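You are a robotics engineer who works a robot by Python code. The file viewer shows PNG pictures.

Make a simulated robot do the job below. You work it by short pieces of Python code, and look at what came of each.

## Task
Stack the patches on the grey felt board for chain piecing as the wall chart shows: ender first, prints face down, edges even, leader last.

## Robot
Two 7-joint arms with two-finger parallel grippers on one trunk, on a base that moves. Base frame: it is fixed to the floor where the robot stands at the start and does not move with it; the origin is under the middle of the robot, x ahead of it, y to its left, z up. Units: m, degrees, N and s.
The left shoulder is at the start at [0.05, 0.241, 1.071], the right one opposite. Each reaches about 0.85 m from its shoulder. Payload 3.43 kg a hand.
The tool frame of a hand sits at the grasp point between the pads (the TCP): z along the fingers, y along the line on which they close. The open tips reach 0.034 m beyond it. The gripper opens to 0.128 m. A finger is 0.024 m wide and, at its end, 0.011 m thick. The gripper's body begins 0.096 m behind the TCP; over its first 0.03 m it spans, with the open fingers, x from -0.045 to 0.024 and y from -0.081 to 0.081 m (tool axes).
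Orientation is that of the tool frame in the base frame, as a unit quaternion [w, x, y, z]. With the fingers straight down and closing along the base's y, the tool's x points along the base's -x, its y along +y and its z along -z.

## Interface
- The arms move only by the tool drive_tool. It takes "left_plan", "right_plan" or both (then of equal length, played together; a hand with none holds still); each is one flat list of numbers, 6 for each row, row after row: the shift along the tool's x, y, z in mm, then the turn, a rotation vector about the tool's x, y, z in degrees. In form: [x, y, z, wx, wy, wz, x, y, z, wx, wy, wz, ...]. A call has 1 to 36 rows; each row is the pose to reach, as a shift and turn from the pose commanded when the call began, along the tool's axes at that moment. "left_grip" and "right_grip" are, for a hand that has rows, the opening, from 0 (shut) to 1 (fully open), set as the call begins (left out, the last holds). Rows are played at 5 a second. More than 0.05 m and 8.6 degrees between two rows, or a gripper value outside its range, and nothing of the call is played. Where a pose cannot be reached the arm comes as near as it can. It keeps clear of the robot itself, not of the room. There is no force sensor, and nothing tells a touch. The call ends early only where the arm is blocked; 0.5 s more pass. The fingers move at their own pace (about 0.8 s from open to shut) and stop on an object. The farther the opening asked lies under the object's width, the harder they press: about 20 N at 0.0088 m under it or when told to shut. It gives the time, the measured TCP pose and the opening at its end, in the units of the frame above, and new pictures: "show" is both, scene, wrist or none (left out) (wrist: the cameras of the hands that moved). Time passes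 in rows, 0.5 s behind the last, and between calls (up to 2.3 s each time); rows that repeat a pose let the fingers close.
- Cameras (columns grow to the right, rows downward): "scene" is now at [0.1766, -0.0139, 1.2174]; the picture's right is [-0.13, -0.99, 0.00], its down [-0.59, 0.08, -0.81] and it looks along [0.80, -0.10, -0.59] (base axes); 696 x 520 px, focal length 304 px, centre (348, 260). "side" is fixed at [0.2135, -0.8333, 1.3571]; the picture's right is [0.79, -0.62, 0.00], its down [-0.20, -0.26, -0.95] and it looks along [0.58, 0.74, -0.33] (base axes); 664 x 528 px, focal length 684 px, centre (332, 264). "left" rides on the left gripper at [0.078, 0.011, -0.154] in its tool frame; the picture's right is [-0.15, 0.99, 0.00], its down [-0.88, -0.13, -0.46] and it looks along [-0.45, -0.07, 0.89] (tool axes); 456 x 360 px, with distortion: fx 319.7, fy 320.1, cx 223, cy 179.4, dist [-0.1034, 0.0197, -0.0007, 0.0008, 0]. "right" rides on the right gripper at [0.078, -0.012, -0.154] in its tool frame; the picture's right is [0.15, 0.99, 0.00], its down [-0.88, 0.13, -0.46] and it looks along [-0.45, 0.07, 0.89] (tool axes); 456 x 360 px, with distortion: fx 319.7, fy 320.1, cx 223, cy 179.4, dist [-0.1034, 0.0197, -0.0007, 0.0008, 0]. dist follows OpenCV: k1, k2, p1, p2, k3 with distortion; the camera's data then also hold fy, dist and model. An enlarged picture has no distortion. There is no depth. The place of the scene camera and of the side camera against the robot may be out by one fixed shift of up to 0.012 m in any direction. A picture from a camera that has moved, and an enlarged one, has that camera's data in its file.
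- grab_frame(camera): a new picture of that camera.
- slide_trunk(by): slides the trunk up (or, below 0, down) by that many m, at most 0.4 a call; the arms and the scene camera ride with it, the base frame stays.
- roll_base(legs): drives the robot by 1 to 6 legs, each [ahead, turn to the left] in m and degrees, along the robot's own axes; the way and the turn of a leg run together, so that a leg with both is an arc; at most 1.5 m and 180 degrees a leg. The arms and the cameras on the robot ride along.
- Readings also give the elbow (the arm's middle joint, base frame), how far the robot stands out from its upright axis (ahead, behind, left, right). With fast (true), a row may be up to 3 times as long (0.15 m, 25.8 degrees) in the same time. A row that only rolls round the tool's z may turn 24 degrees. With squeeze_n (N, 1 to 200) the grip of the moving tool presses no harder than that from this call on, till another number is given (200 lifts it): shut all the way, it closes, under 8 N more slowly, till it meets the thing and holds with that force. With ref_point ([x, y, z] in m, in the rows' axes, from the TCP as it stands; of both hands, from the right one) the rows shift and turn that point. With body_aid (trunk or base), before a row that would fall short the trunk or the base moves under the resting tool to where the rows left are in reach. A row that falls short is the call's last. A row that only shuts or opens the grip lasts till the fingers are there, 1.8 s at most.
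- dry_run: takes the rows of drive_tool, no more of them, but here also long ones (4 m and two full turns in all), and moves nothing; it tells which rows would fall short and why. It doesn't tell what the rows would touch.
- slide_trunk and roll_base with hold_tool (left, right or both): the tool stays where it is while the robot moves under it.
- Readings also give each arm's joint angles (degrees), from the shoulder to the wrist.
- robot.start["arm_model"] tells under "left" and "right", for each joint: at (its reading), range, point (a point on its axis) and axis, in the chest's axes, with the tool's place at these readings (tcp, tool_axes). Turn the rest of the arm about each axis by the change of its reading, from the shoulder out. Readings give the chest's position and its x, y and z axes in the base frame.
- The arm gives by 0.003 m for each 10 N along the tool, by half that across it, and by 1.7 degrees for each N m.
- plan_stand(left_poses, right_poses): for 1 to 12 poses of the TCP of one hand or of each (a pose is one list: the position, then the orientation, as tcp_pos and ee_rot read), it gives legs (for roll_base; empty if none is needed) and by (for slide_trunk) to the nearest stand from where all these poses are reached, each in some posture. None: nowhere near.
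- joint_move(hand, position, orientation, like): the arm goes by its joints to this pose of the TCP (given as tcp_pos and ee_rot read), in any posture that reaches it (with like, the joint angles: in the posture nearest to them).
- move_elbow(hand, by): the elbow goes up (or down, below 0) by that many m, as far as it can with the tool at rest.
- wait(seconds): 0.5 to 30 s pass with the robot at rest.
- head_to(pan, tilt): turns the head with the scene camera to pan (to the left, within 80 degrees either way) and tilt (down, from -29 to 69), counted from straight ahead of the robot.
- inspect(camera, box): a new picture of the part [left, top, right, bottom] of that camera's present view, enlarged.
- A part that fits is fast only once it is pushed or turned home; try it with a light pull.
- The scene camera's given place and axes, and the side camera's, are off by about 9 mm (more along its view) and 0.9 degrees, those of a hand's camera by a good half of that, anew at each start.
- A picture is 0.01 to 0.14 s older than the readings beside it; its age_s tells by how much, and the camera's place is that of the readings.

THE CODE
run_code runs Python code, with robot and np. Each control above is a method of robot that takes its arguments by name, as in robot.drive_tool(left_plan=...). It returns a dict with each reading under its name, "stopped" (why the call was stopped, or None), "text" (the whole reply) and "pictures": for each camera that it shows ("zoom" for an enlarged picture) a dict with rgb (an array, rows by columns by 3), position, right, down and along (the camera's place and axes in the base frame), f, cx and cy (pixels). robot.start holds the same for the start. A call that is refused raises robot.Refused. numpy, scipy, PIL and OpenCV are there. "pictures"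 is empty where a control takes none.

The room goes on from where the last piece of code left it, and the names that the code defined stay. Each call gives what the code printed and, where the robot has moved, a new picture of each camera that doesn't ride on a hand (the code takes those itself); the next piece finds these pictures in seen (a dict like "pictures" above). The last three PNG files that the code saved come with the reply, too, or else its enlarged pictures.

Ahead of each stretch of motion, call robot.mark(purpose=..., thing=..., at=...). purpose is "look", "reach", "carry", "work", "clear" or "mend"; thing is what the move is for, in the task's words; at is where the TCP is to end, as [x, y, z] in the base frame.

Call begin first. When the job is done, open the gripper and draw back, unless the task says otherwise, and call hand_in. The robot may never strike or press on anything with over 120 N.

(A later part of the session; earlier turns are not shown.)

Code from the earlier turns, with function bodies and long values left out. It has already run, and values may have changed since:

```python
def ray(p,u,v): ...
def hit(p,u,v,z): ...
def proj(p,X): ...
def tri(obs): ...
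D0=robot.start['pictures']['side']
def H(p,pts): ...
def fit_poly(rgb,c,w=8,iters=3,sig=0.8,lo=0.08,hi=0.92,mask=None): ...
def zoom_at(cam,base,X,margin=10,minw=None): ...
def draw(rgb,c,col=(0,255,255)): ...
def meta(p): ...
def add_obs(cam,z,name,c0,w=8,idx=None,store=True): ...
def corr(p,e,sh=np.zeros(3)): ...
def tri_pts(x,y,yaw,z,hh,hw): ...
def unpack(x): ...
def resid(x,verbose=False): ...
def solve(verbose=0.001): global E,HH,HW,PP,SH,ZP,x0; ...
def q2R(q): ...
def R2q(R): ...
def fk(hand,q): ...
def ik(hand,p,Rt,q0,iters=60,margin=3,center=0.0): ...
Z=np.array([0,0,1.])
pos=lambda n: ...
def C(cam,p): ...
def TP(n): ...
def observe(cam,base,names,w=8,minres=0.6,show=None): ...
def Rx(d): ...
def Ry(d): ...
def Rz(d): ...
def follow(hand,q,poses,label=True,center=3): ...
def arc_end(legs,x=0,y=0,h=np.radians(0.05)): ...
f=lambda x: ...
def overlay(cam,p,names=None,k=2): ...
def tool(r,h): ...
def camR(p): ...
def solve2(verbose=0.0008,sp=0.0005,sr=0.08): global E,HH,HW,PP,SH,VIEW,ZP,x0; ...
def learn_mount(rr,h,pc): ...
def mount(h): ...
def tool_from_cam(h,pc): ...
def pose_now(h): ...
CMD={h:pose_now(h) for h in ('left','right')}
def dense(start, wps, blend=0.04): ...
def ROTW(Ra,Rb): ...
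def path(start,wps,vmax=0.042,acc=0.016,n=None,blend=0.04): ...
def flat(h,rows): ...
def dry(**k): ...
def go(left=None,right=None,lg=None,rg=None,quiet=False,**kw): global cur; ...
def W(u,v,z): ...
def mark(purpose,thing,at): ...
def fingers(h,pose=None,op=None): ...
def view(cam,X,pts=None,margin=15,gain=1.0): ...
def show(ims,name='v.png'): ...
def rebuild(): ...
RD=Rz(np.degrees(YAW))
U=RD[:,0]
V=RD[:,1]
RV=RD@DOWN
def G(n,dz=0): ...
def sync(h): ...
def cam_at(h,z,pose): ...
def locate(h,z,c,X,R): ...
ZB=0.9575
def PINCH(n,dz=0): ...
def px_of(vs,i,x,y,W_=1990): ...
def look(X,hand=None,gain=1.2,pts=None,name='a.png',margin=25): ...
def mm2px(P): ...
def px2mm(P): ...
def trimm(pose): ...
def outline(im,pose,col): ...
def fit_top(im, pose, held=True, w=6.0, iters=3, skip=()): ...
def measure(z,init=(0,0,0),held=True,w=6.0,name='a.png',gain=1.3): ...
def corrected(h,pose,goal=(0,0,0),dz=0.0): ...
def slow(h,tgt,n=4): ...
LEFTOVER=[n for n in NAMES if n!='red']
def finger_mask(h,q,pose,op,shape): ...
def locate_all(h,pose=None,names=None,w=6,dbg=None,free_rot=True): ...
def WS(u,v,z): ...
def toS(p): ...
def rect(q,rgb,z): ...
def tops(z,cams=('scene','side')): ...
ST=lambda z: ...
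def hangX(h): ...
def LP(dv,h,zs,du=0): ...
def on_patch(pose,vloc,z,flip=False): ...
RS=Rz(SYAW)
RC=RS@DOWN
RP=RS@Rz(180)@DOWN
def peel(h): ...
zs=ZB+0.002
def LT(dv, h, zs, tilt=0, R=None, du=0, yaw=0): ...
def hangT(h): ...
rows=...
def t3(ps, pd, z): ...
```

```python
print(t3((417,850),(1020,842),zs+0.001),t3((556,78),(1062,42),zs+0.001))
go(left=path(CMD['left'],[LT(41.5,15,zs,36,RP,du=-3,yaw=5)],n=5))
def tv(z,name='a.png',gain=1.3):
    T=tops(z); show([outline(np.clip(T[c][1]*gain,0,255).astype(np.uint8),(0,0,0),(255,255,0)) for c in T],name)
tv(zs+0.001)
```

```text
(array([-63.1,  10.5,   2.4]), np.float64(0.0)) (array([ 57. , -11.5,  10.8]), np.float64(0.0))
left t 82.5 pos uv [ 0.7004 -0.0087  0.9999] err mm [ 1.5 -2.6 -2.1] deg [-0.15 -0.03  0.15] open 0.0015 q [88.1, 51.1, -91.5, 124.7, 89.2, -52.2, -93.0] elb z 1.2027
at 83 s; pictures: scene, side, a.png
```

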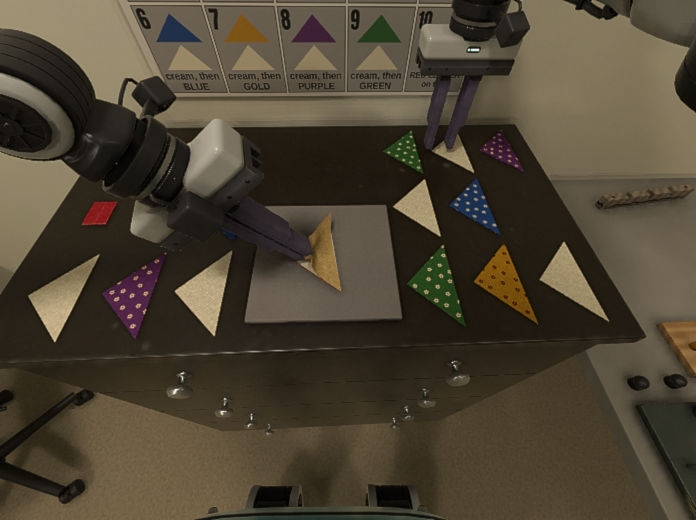

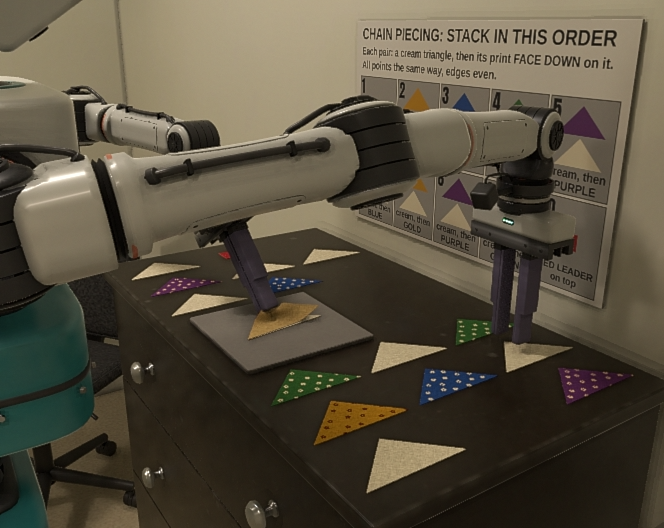

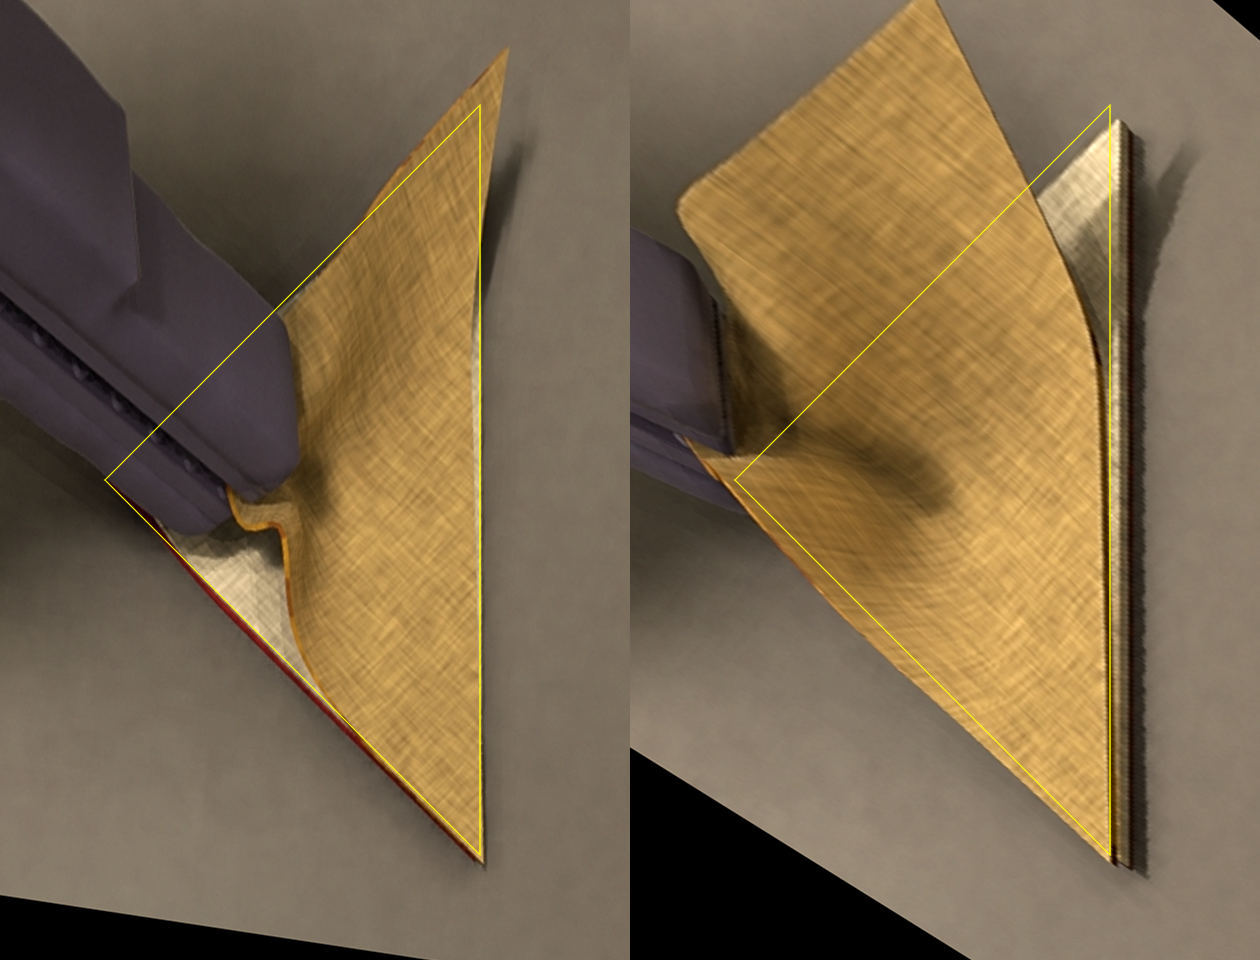

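```python
go(left=path(CMD['left'],[LT(41,14,zs,10,RP,du=-2.5,yaw=4)],vmax=0.035,acc=0.02))
tv(zs+0.001)
```

```text
left t 84.2 pos uv [ 0.7048 -0.0217  1.0049] err mm [ 2.4 -1.3 -2.1] deg [-0.18  0.11  0.16] open 0.0015 q [99.1, 28.9, -94.7, 110.9, 96.7, -76.8, -85.5] elb z 1.2511
at 84 s; pictures: scene, side, a.png
```

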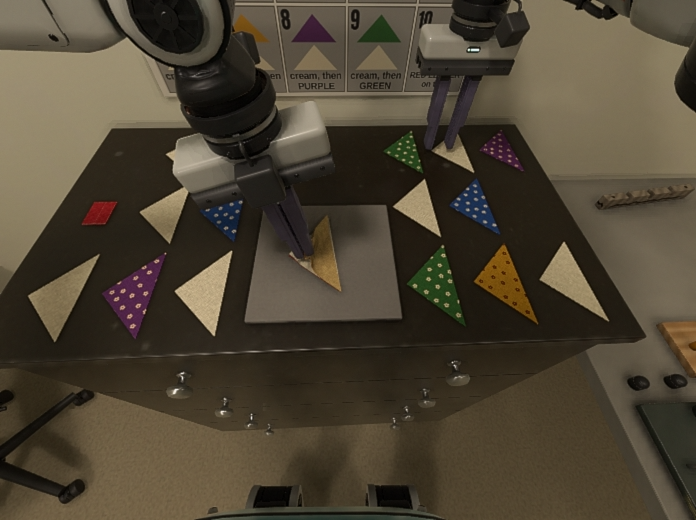

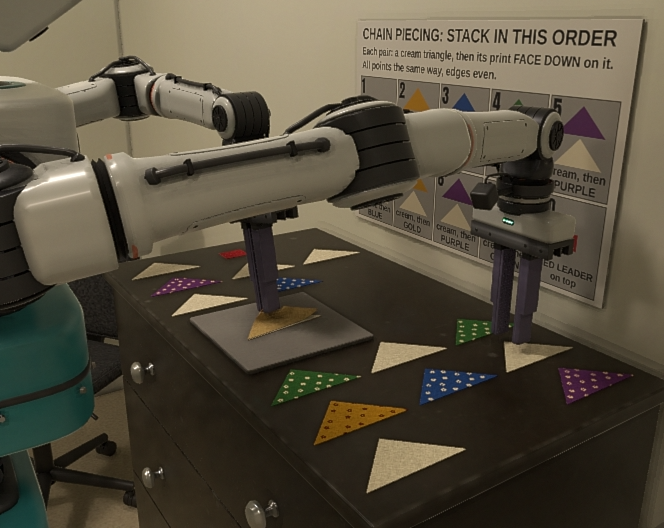

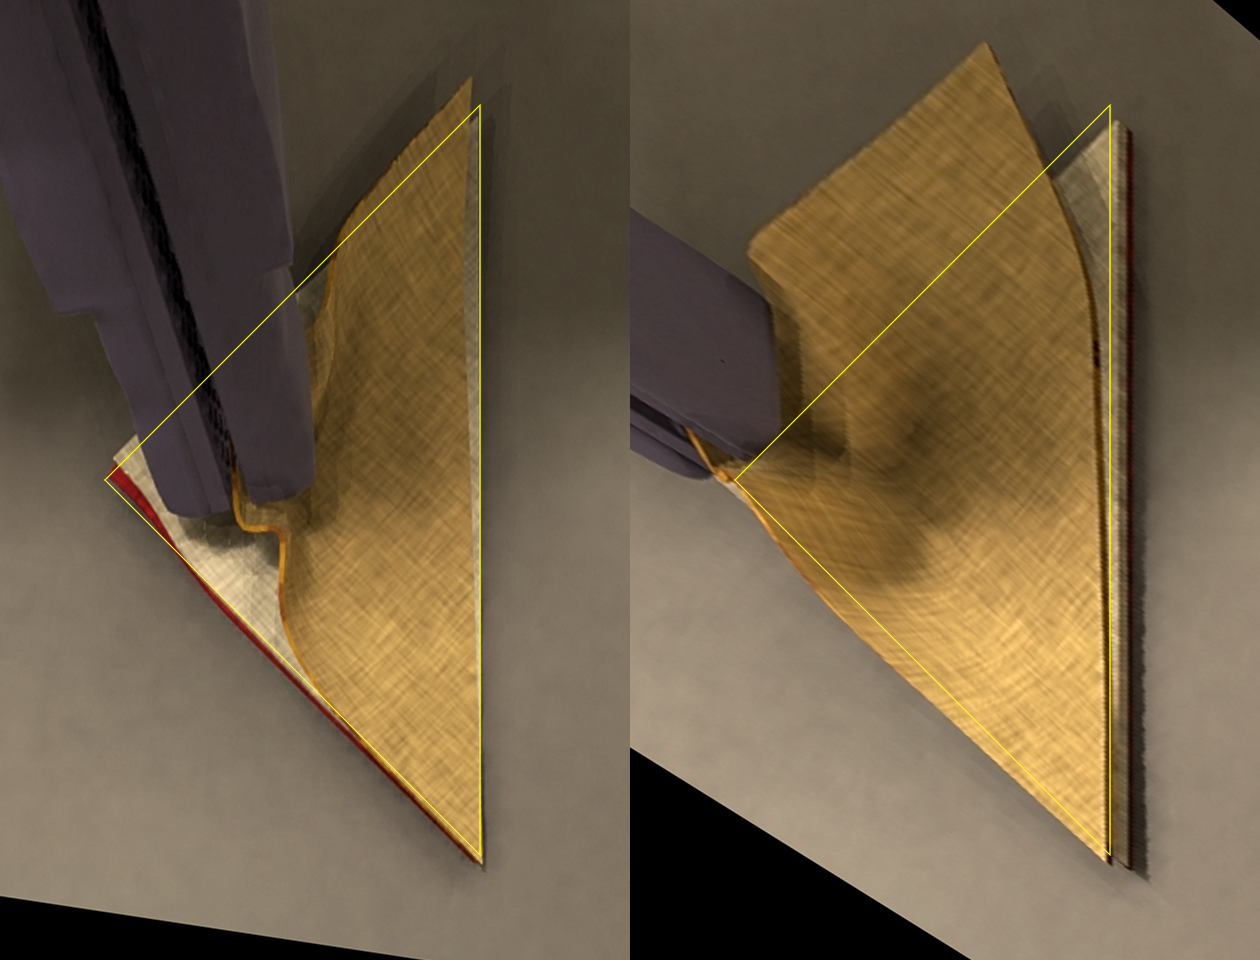

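```python
p,R=CMD['left']
mark('clear','gold print (pair 2)',p+Z*0.03)
go(left=[(p+Z*0.0005,R),(p+Z*0.003,R),LT(41,24,zs,7,RP,du=-2.5,yaw=4),LT(42,36,zs,3,RP,du=-2.5,yaw=4)],lg=0.042)
vs=look(ST(zs+0.005),'left',gain=1.2,margin=20,name='b.png')
m=measure(zs+0.001,(-1,1,1),w=3)
```

```text
left t 86.0 pos uv [ 0.705  -0.026   1.0281] err mm [ 2.  -2.6 -1.3] deg [-0.29  0.09  0.21] open 0.0413 q [102.6, 22.8, -94.0, 105.1, 101.3, -84.7, -85.3] elb z 1.2719
scene u,v,yaw [-2.11 -1.66  0.41] inliers [1.0, 1.0, 0.62]
side u,v,yaw [-2.29 -1.41  0.49] inliers [1.0, 1.0, 0.36]
at 86 s; pictures: scene, side, b.png, a.png
```

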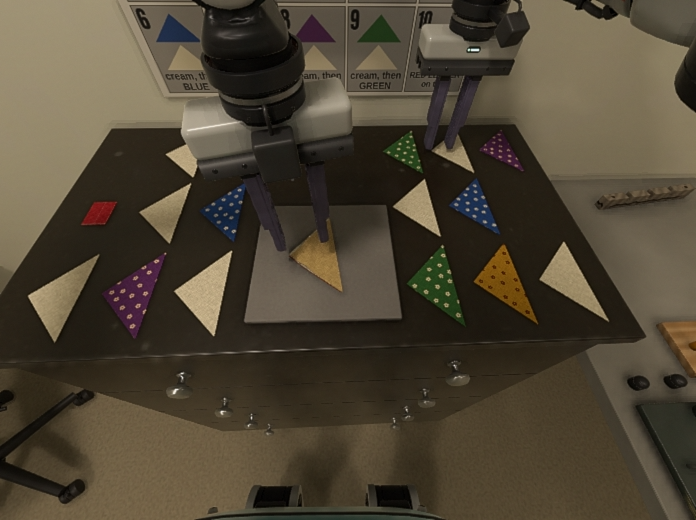

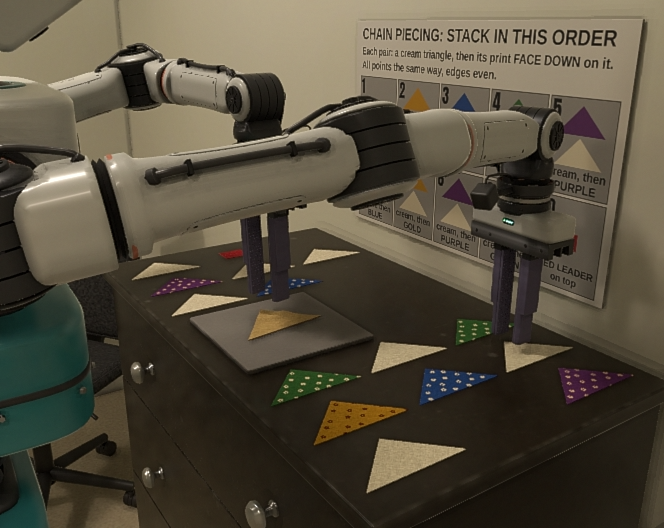

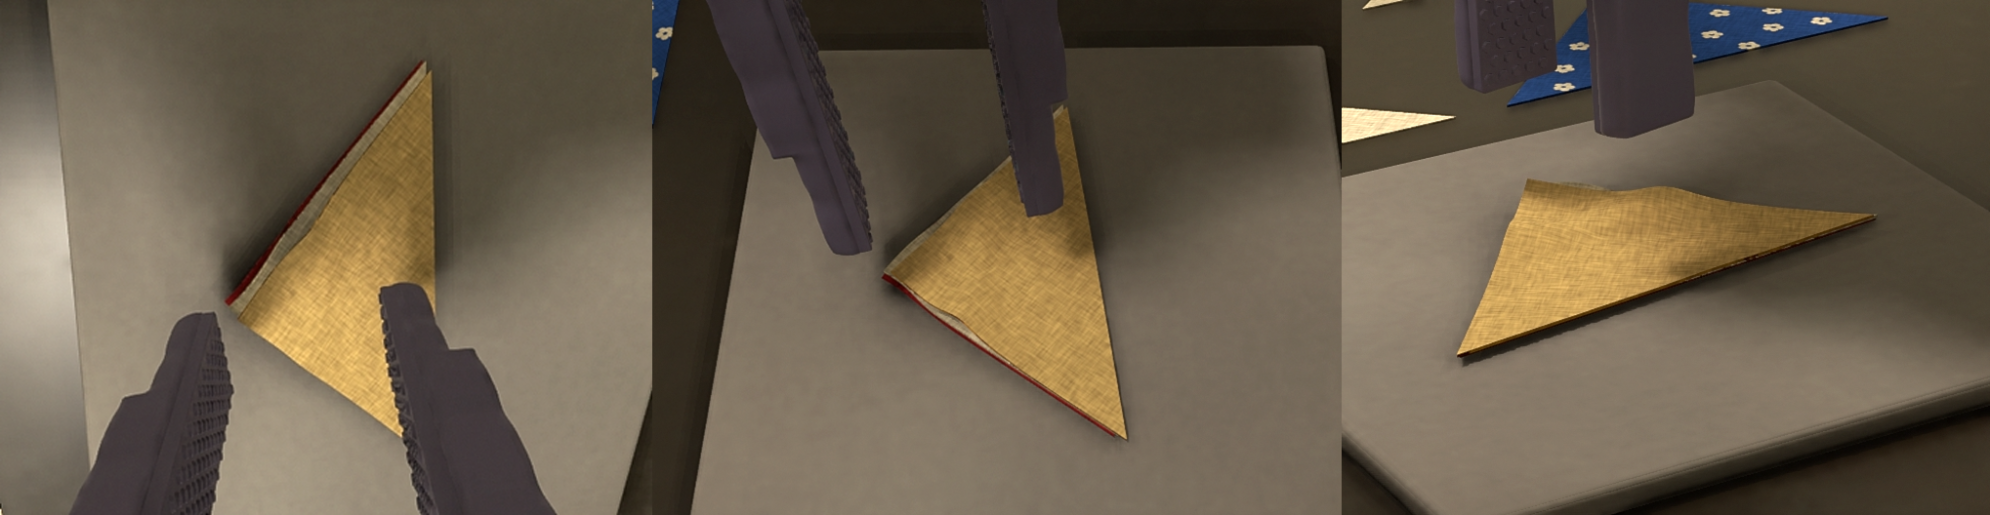

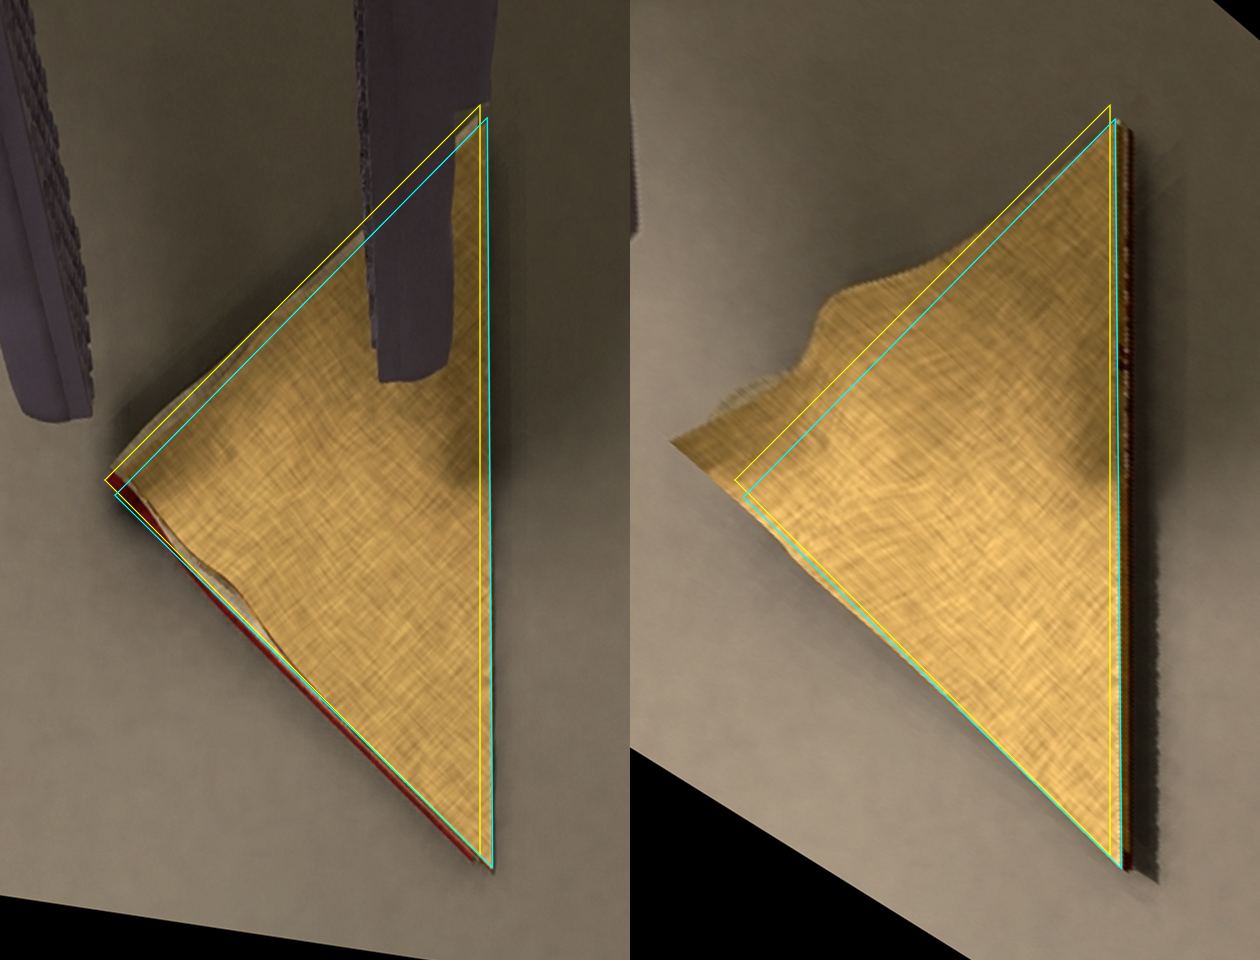

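```python
LOG=[('ender',(0,0.7,0)),('cream',(0,-0.4,0)),('gold',(-2.2,-1.5,0.45))]
def yaw_of(R): return np.degrees(np.arctan2(-R[1,0],-R[0,0]))
def to_hover(h,n,flip=0,start=None):
    # from over the stack to hover at patch n; flip = yaw still to undo, degrees
    p,R=start or CMD[h]; tgt=PINCH(n,0.010); up=np.r_[p[:2],max(p[2],zs+0.034+0.045)]
    over=tgt+Z*0.05
    if not flip: return path((p,R),[(up+(over-up)*0.15+Z*0.008,R,0.03),(over,RV,0.045),(tgt,RV)])
    far=(tgt@RD)[0]>0.88; q=over-U*0.06*far; rest=-np.sign(flip)*(14 if far else 8)
    return path((p,R),[(up+(q-up)*0.12+Z*0.008,Rz(-flip*0.88)@RV,0.03),((up+q)/2+Z*0.012,Rz(-flip*0.5)@RV,0.03),(q+Z*0.005,Rz(rest)@RV,0.04),(tgt+Z*0.02,RV,0.02),(tgt,RV)],vmax=0.046,acc=0.02)
def pinch_pose(h,n):
    off=locate_all(h); return PINCH(n)+V*0.0005-off-Z*0.0012
pz=pinch_pose('right','cR3')
rl=to_hover('left','blueL',flip=169.5); print(len(rl)); d=dry(left=rl)
```

```text
right true-cmd mm [ 1.1  -0.45  1.19] deg [ 0.   -0.02 -0.29] n 174 med px 0.15
24
every row is in reach
at 86 s; pictures: scene, side
```

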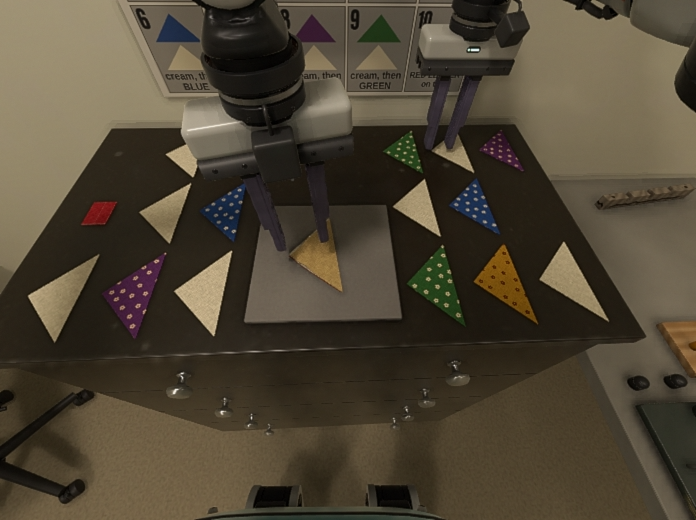

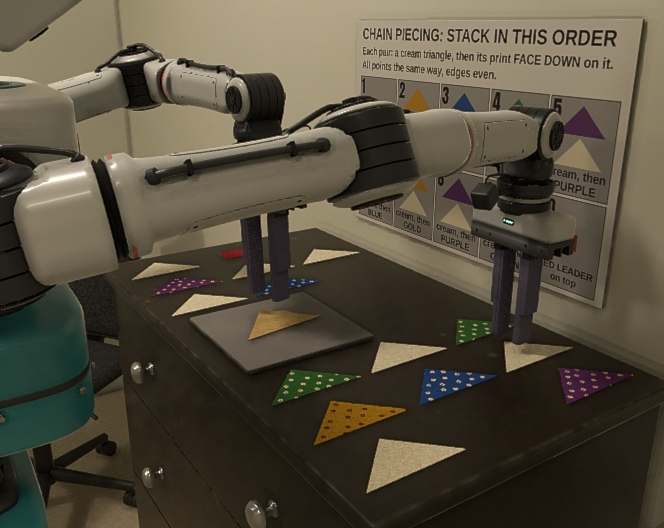

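```python
mark('reach','cream triangle (pair 3)',pz)
go(left=rl,right=[(pz+Z*0.0055,RV),(pz,RV)],lg=0.026)
go(right=[(pz,RV)],rg=0.0)
LEFTOVER.remove('cR3'); zs=ZB+0.003
OFFS={'left':RD@np.array([0.002,-0.0018,-0.0015]),'right':RD@np.array([0.0012,0.0003,0.0005])}
def LH(h,dv,hh,tilt=0,R=None,du=0,yaw=0):
    p,R_=LT(dv,hh,zs,tilt,R,du,yaw); return p-OFFS[h],R_
p,R=CMD['right']
rows=[(p+Z*0.005,R)]; rows+=path(rows[0],[(p+Z*0.088-U*0.01,R,0.05),LH('right',-42,72,0,RC)],vmax=0.036,acc=0.012)
d=dry(right=rows)
mark('carry','cream triangle (pair 3)',LH('right',41,10,0,RC)[0])
go(right=rows)
vs=look(hangT('right'),'right',margin=10,name='a.png')
```

```text
left t 91.2 pos uv [0.8021 0.129  0.9925] err mm [ 1.1 -0.7 -1.1] deg [-0.14  0.11  0.26] open 0.0256 q [109.9, 36.9, -113.8, 93.7, 105.6, -77.9, 54.4] elb z 1.2877
right t 91.2 pos uv [ 0.942  -0.2591  0.9864] err mm [ 2.3 -0.   5.3] deg [-0.06 -0.08 -0.23] open 0.0255 q [97.1, 8.2, -113.5, 29.2, -66.9, 85.5, -163.4] elb z 1.2395
right t 92.0 pos uv [ 0.9416 -0.2592  0.9867] err mm [ 2.  -0.2  5.5] deg [-0.2  -0.22 -0.27] open 0.0015 q [97.2, 8.4, -113.6, 29.7, -67.1, 85.3, -163.1] elb z 1.236
every row is in reach
right t 95.1 pos uv [ 0.7153 -0.1087  1.0651] err mm [ 1.3 -0.  -0.9] deg [ 0.28 -0.21 -0.34] open 0.0015 q [121.9, 18.9, -110.6, 99.9, -61.4, 76.9, -116.3] elb z 1.3576
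at 96 s; pictures: scene, side, a.png
```

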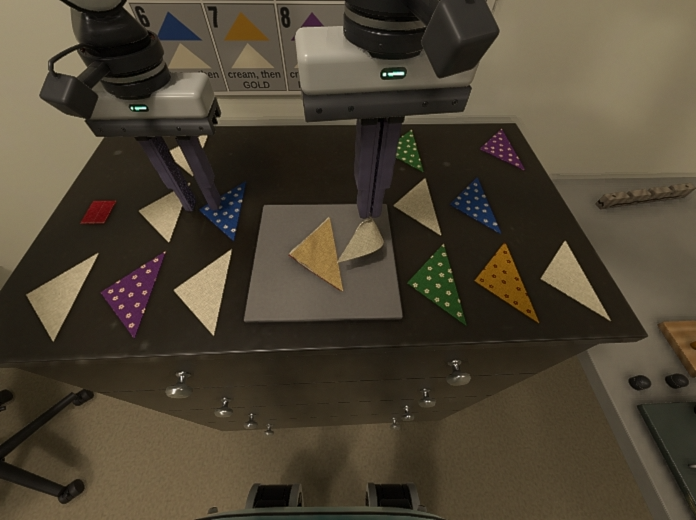

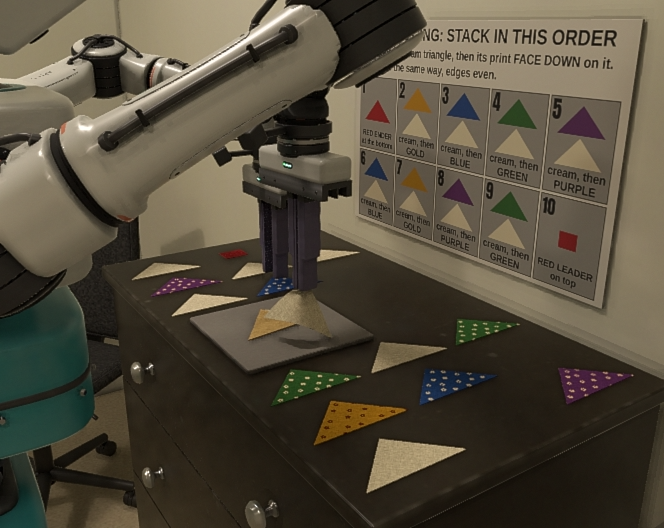

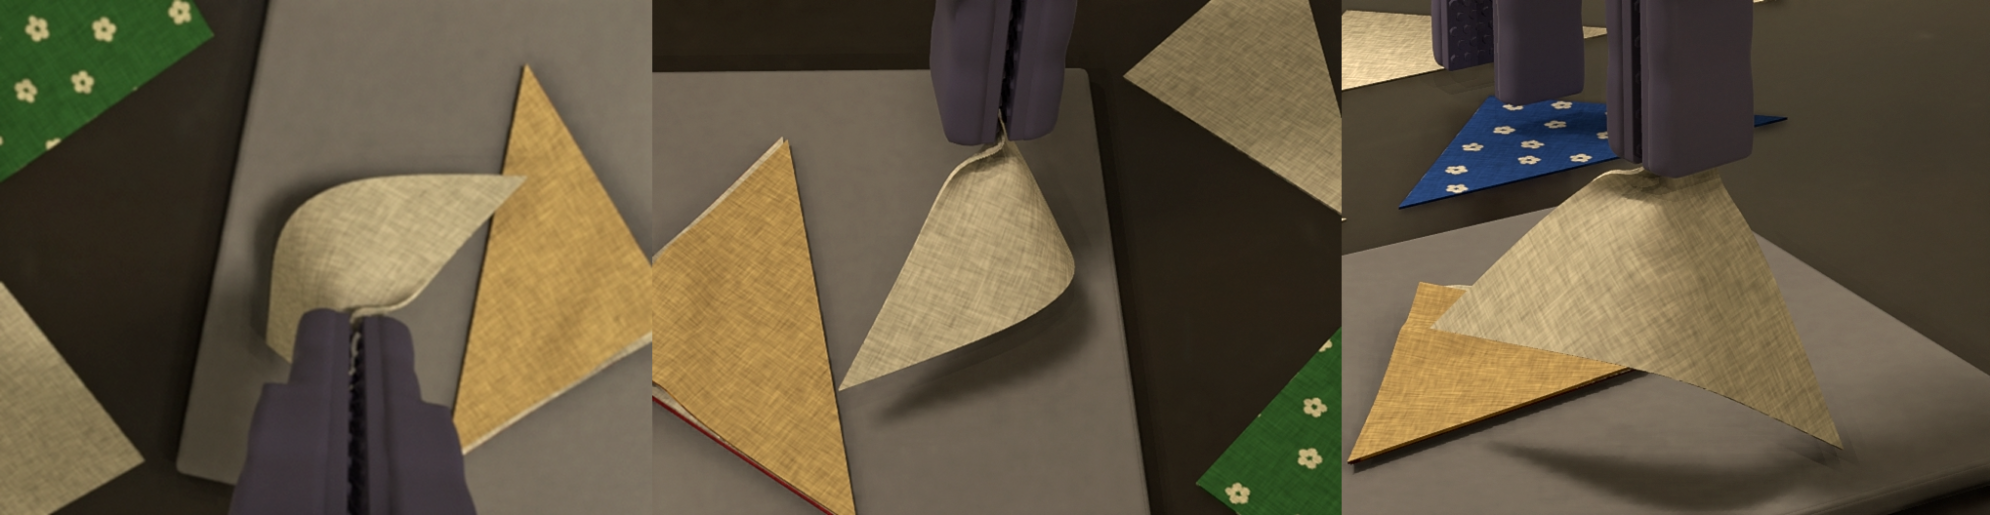

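```python
def hang3(h,**pts):
    cams={'h':cam_at(h,vs[0][0],(CMD[h][0]+OFFS[h],CMD[h][1])),'s':C('scene',vs[1][0]),'d':C('side',vs[2][0])}; idx={'h':0,'s':1,'d':2}
    tip=CMD[h][0]+OFFS[h]+CMD[h][1][:,2]*0.034
    for nm,o in pts.items():
        if len(o)>1:
            X,e=tri([(cams[k],px_of(vs,idx[k],*xy)) for k,xy in o.items()]); print(nm,((X-tip)@RS*1000).round(1),'dist %.0f'%(1000*np.linalg.norm(X-tip)),'res',np.round(np.array(e)*1000,1))
        else:
            (k,xy),=o.items(); c_=cams[k]; d=ray(c_,*px_of(vs,idx[k],*xy))[0]; t0=(tip-c_['position'])@d
            print(nm,[(((c_['position']+t*d-tip)@RS*1000).round().tolist(),round(1000*np.linalg.norm(c_['position']+t*d-tip))) for t in t0+np.arange(-0.01,0.07,0.01)])
hang3('right',near={'h':(528,177),'s':(838,391),'d':(1430,328)},far={'d':(1843,450)},prow={'s':(1075,268),'h':(272,260)})
```

```text
near [-40.6  41.4 -47. ] dist 75 res [1.1 1.6 0.6]
far [([3.0, -52.0, -56.0], 77), ([9.0, -45.0, -60.0], 76), ([15.0, -39.0, -65.0], 77), ([21.0, -32.0, -69.0], 79), ([27.0, -25.0, -73.0], 82), ([33.0, -18.0, -78.0], 86), ([38.0, -11.0, -82.0], 91), ([44.0, -4.0, -86.0], 97)]
prow [ -4.6 -24.3 -60.3] dist 65 res [1.4 1.4]
at 96 s; pictures: none, as the robot has not moved
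```

```python
seq=[(-43,73,8),(-44,73,16),(-45,72,24),(-46,71,32),(-46,68,39),(-44,63,43),(-39,56,43),(-31,49,40),(-22,43,35),(-12,37,29),(-2,31,23),(8,25,17),(17,20,11),(24,16,6),(29,14,3),(31,13,2)]
rows=[LH('right',dv,hh,0,RC,0,yw) for dv,hh,yw in seq]
d=dry(right=rows)
if 'every row' in d['text']:
    go(right=rows)
    vs=look(ST(zs+0.003),'right',gain=1.2,margin=20,name='b.png'); tv(zs+0.001)
```

```text
every row is in reach
right t 101.5 pos uv [ 0.7062 -0.0365  1.007 ] err mm [ 0.4 -0.4  0. ] deg [ 0.14 -0.2  -0.  ] open 0.0012 q [115.2, 5.9, -111.4, 94.5, -65.3, 71.1, -111.0] elb z 1.3334
at 102 s; pictures: scene, side, b.png, a.png
```

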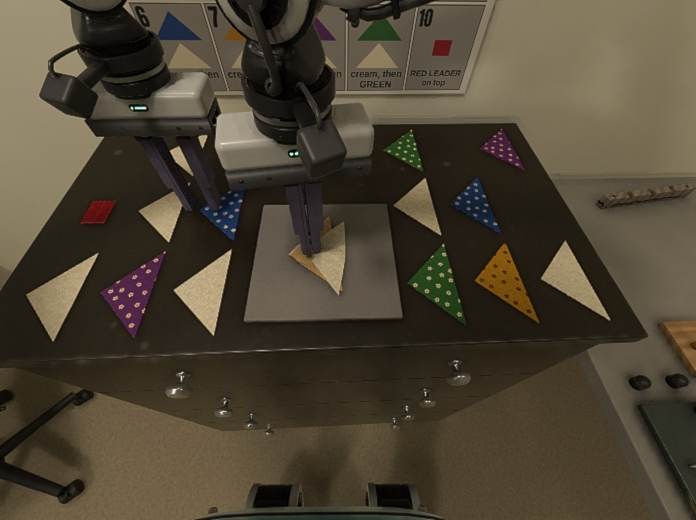

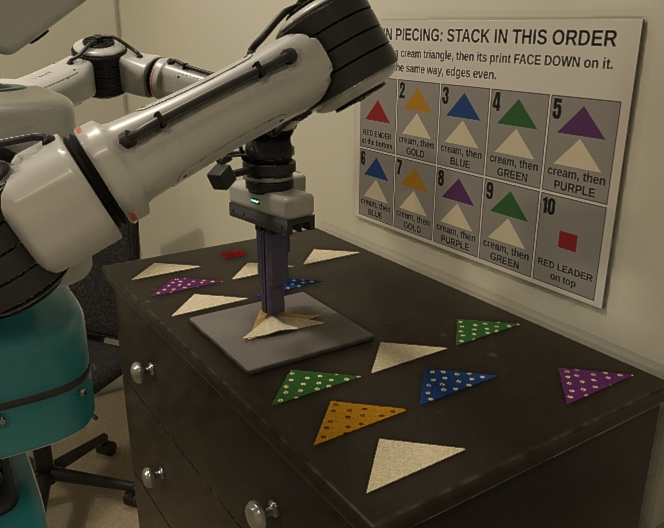

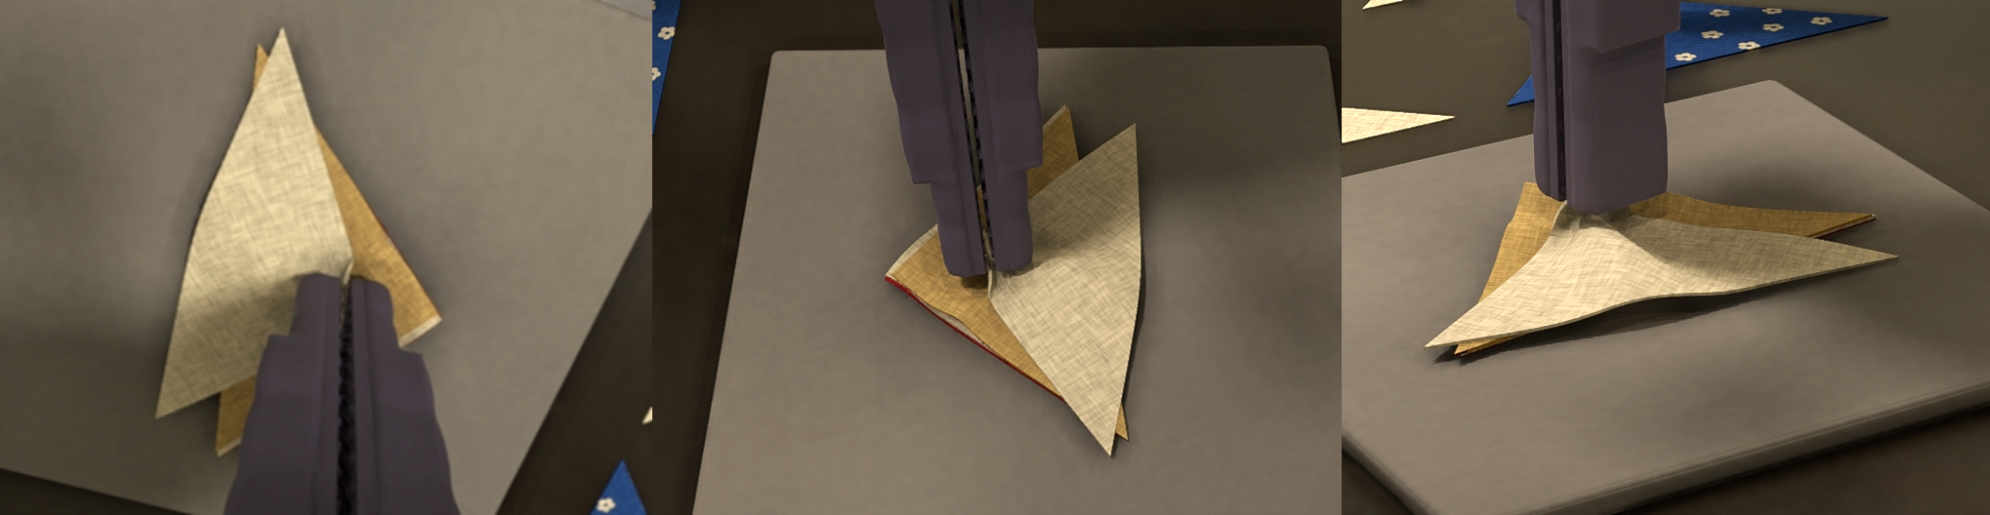

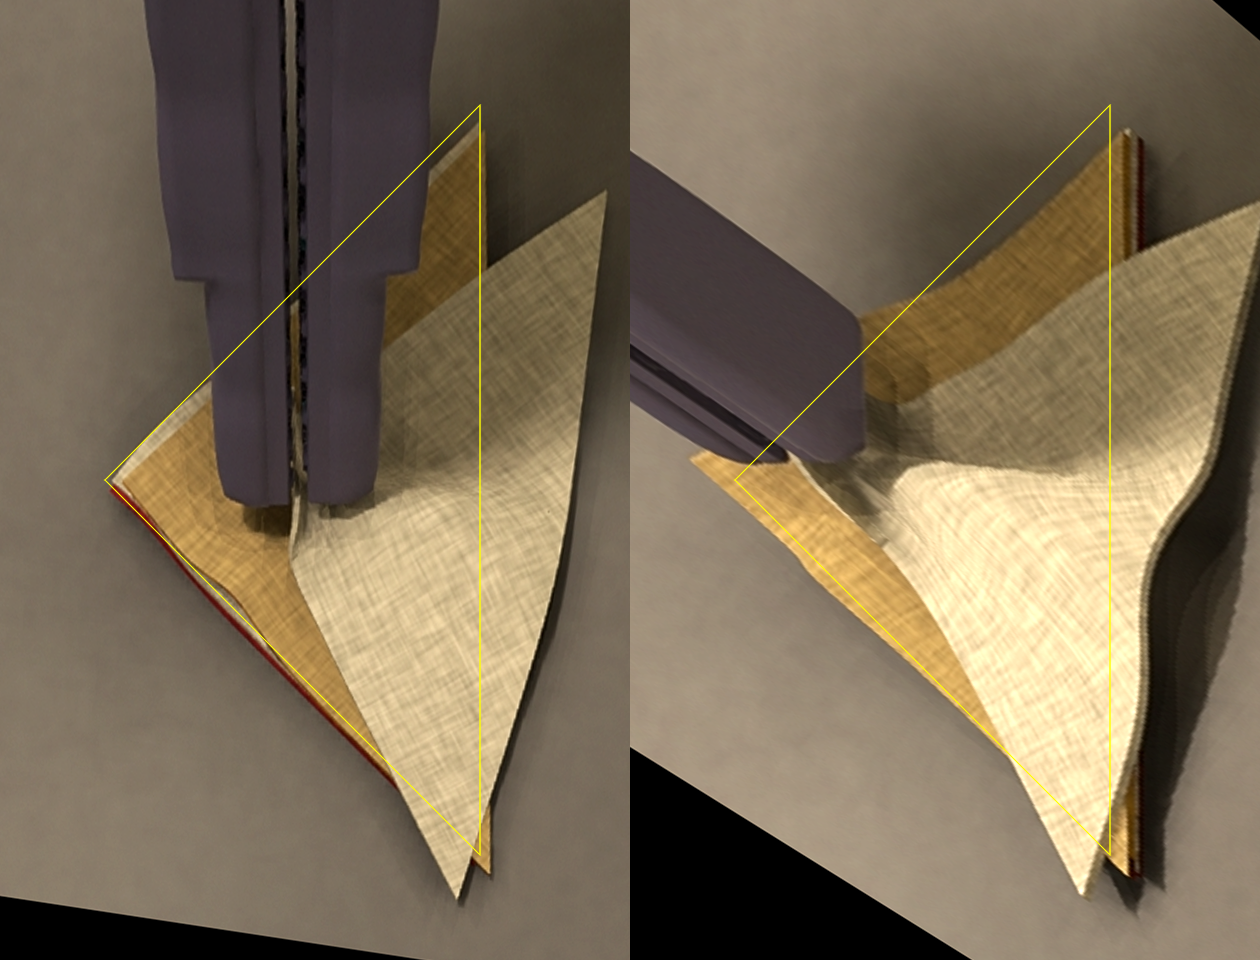

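```python
go(right=path(CMD['right'],[LH('right',40,11,0,RC,0,22)],n=6))
tv(zs+0.001)
```

```text
right t 103.0 pos uv [ 0.7051 -0.0262  1.0048] err mm [ 0.3  1.  -0.2] deg [ 0.21 -0.15 -0.17] open 0.0012 q [113.2, 4.9, -109.5, 93.1, -66.8, 72.7, -129.9] elb z 1.3234
at 103 s; pictures: scene, side, a.png
```

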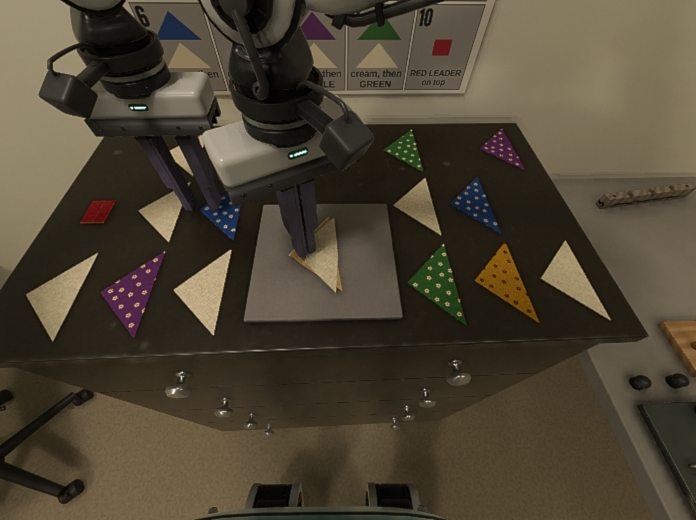

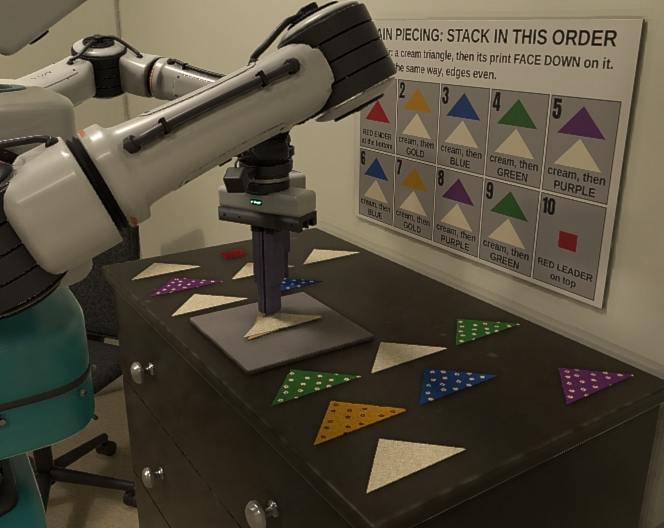

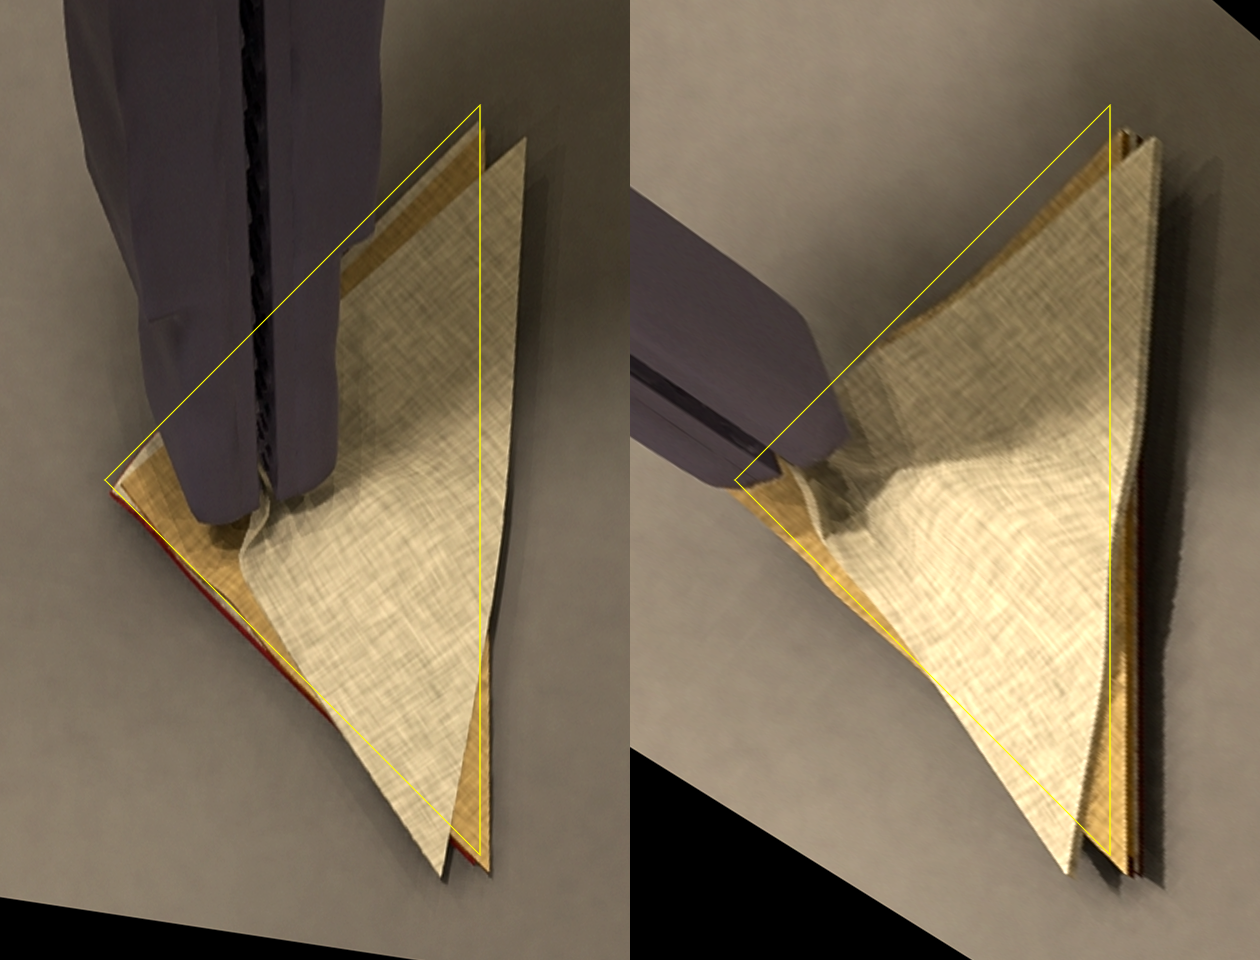

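```python
go(right=path(CMD['right'],[LH('right',44,10,0,RC,-3,30)],n=5))
tv(zs+0.001)
```

```text
right t 104.4 pos uv [ 0.704  -0.0249  1.0033] err mm [ 2.6 -1.3 -0.7] deg [ 0.24 -0.14  0.02] open 0.0012 q [112.3, 4.8, -108.3, 93.4, -67.9, 73.4, -137.1] elb z 1.316
at 104 s; pictures: scene, side, a.png
```

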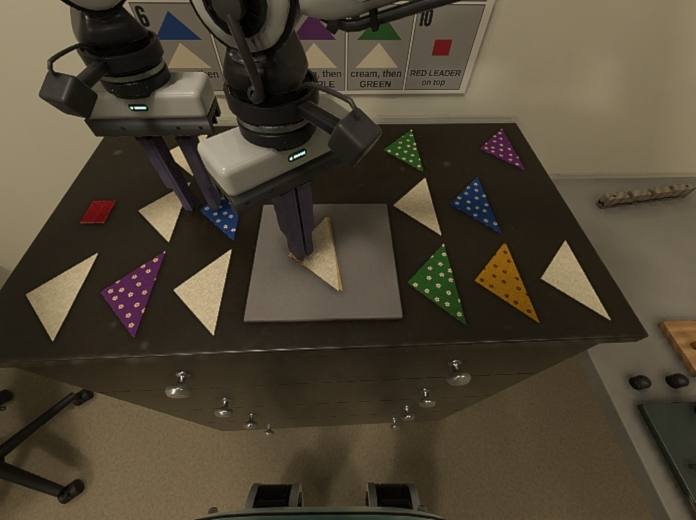

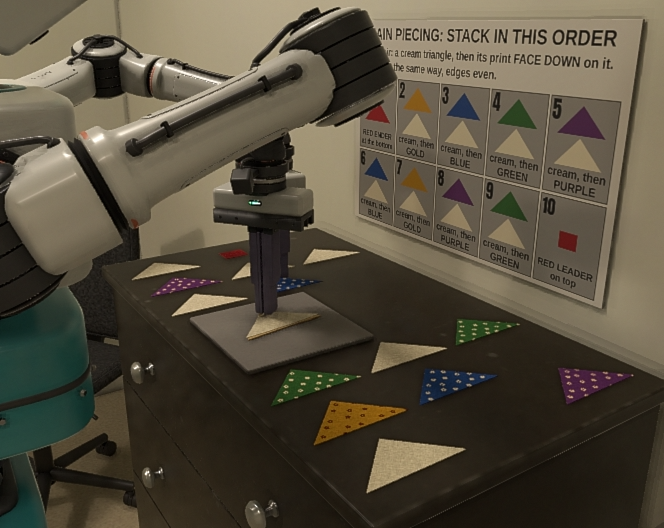

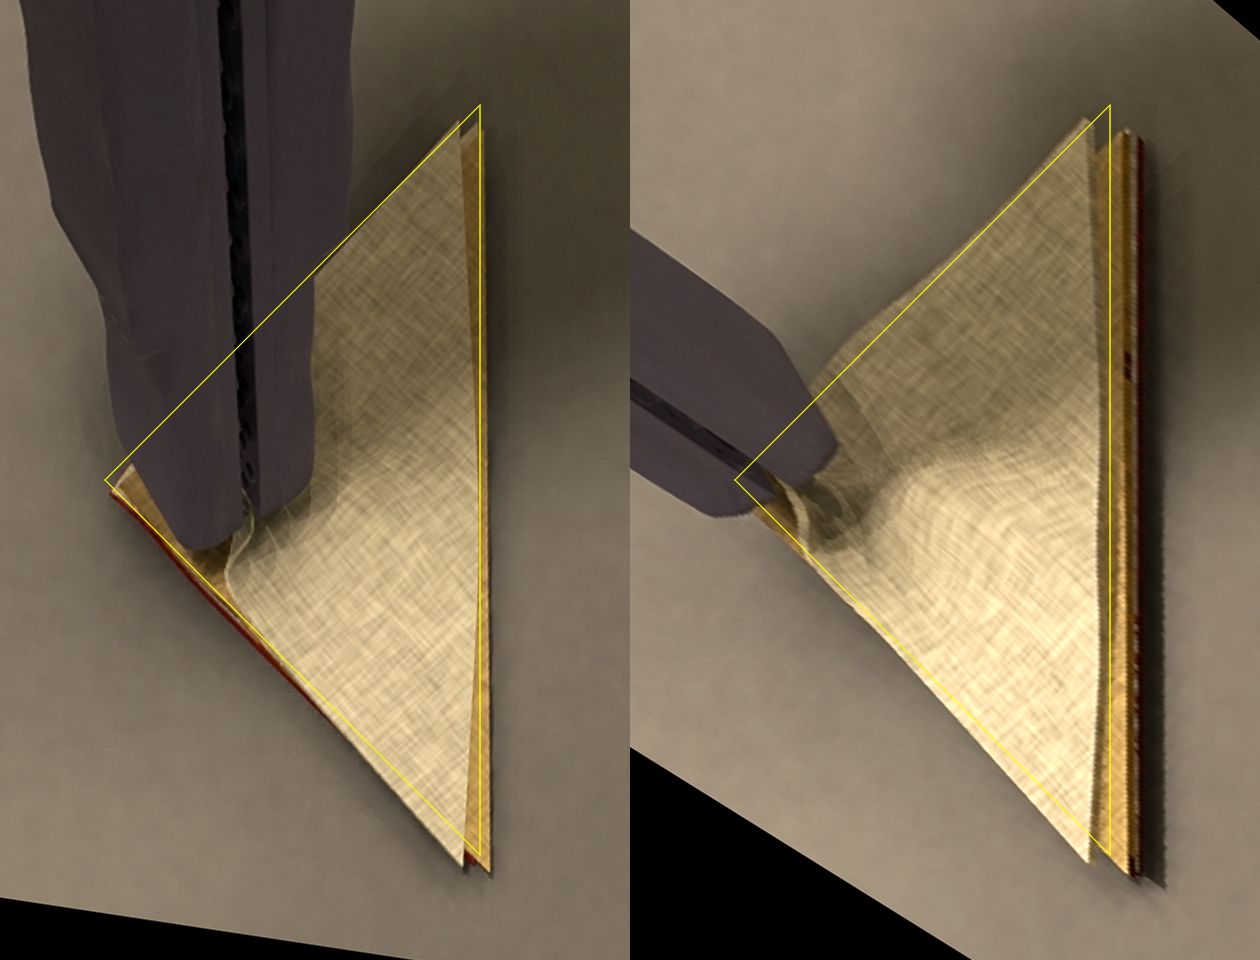

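```python
pzL=pinch_pose('left','blueL')
p,R=CMD['right']
mark('clear','cream triangle (pair 3)',p+Z*0.03)
go(right=[(p,R),(p+Z*0.002,R),LH('right',44,20,0,RC,-3,25),LH('right',42,34,0,RC,-3,18)],rg=0.036,left=path(CMD['left'],[(pzL,RV)],n=3))
m=measure(zs+0.001,(-2,-0.5,0),w=3)
```

```text
left true-cmd mm [ 1.42 -0.92 -1.02] deg [-0.12  0.01  0.14] n 112 med px 0.12
left t 105.8 pos uv [0.8016 0.1291 0.9847] err mm [ 2.  -2.   1.3] deg [-0.3   0.01  0.2 ] open 0.0258 q [109.1, 37.4, -113.9, 94.1, 104.8, -77.1, 54.4] elb z 1.2843
right t 105.8 pos uv [ 0.7021 -0.0257  1.0287] err mm [ 0.5 -0.1  0.7] deg [ 0.24 -0.24 -0.1 ] open 0.0355 q [115.3, 5.4, -107.4, 93.2, -65.0, 75.0, -126.1] elb z 1.3299
scene u,v,yaw [-2.22 -1.4   0.49] inliers [1.0, 0.73, 0.62]
side u,v,yaw [-1.92 -0.54  0.9 ] inliers [1.0, 1.0, 0.82]
at 106 s; pictures: scene, side, a.png
```

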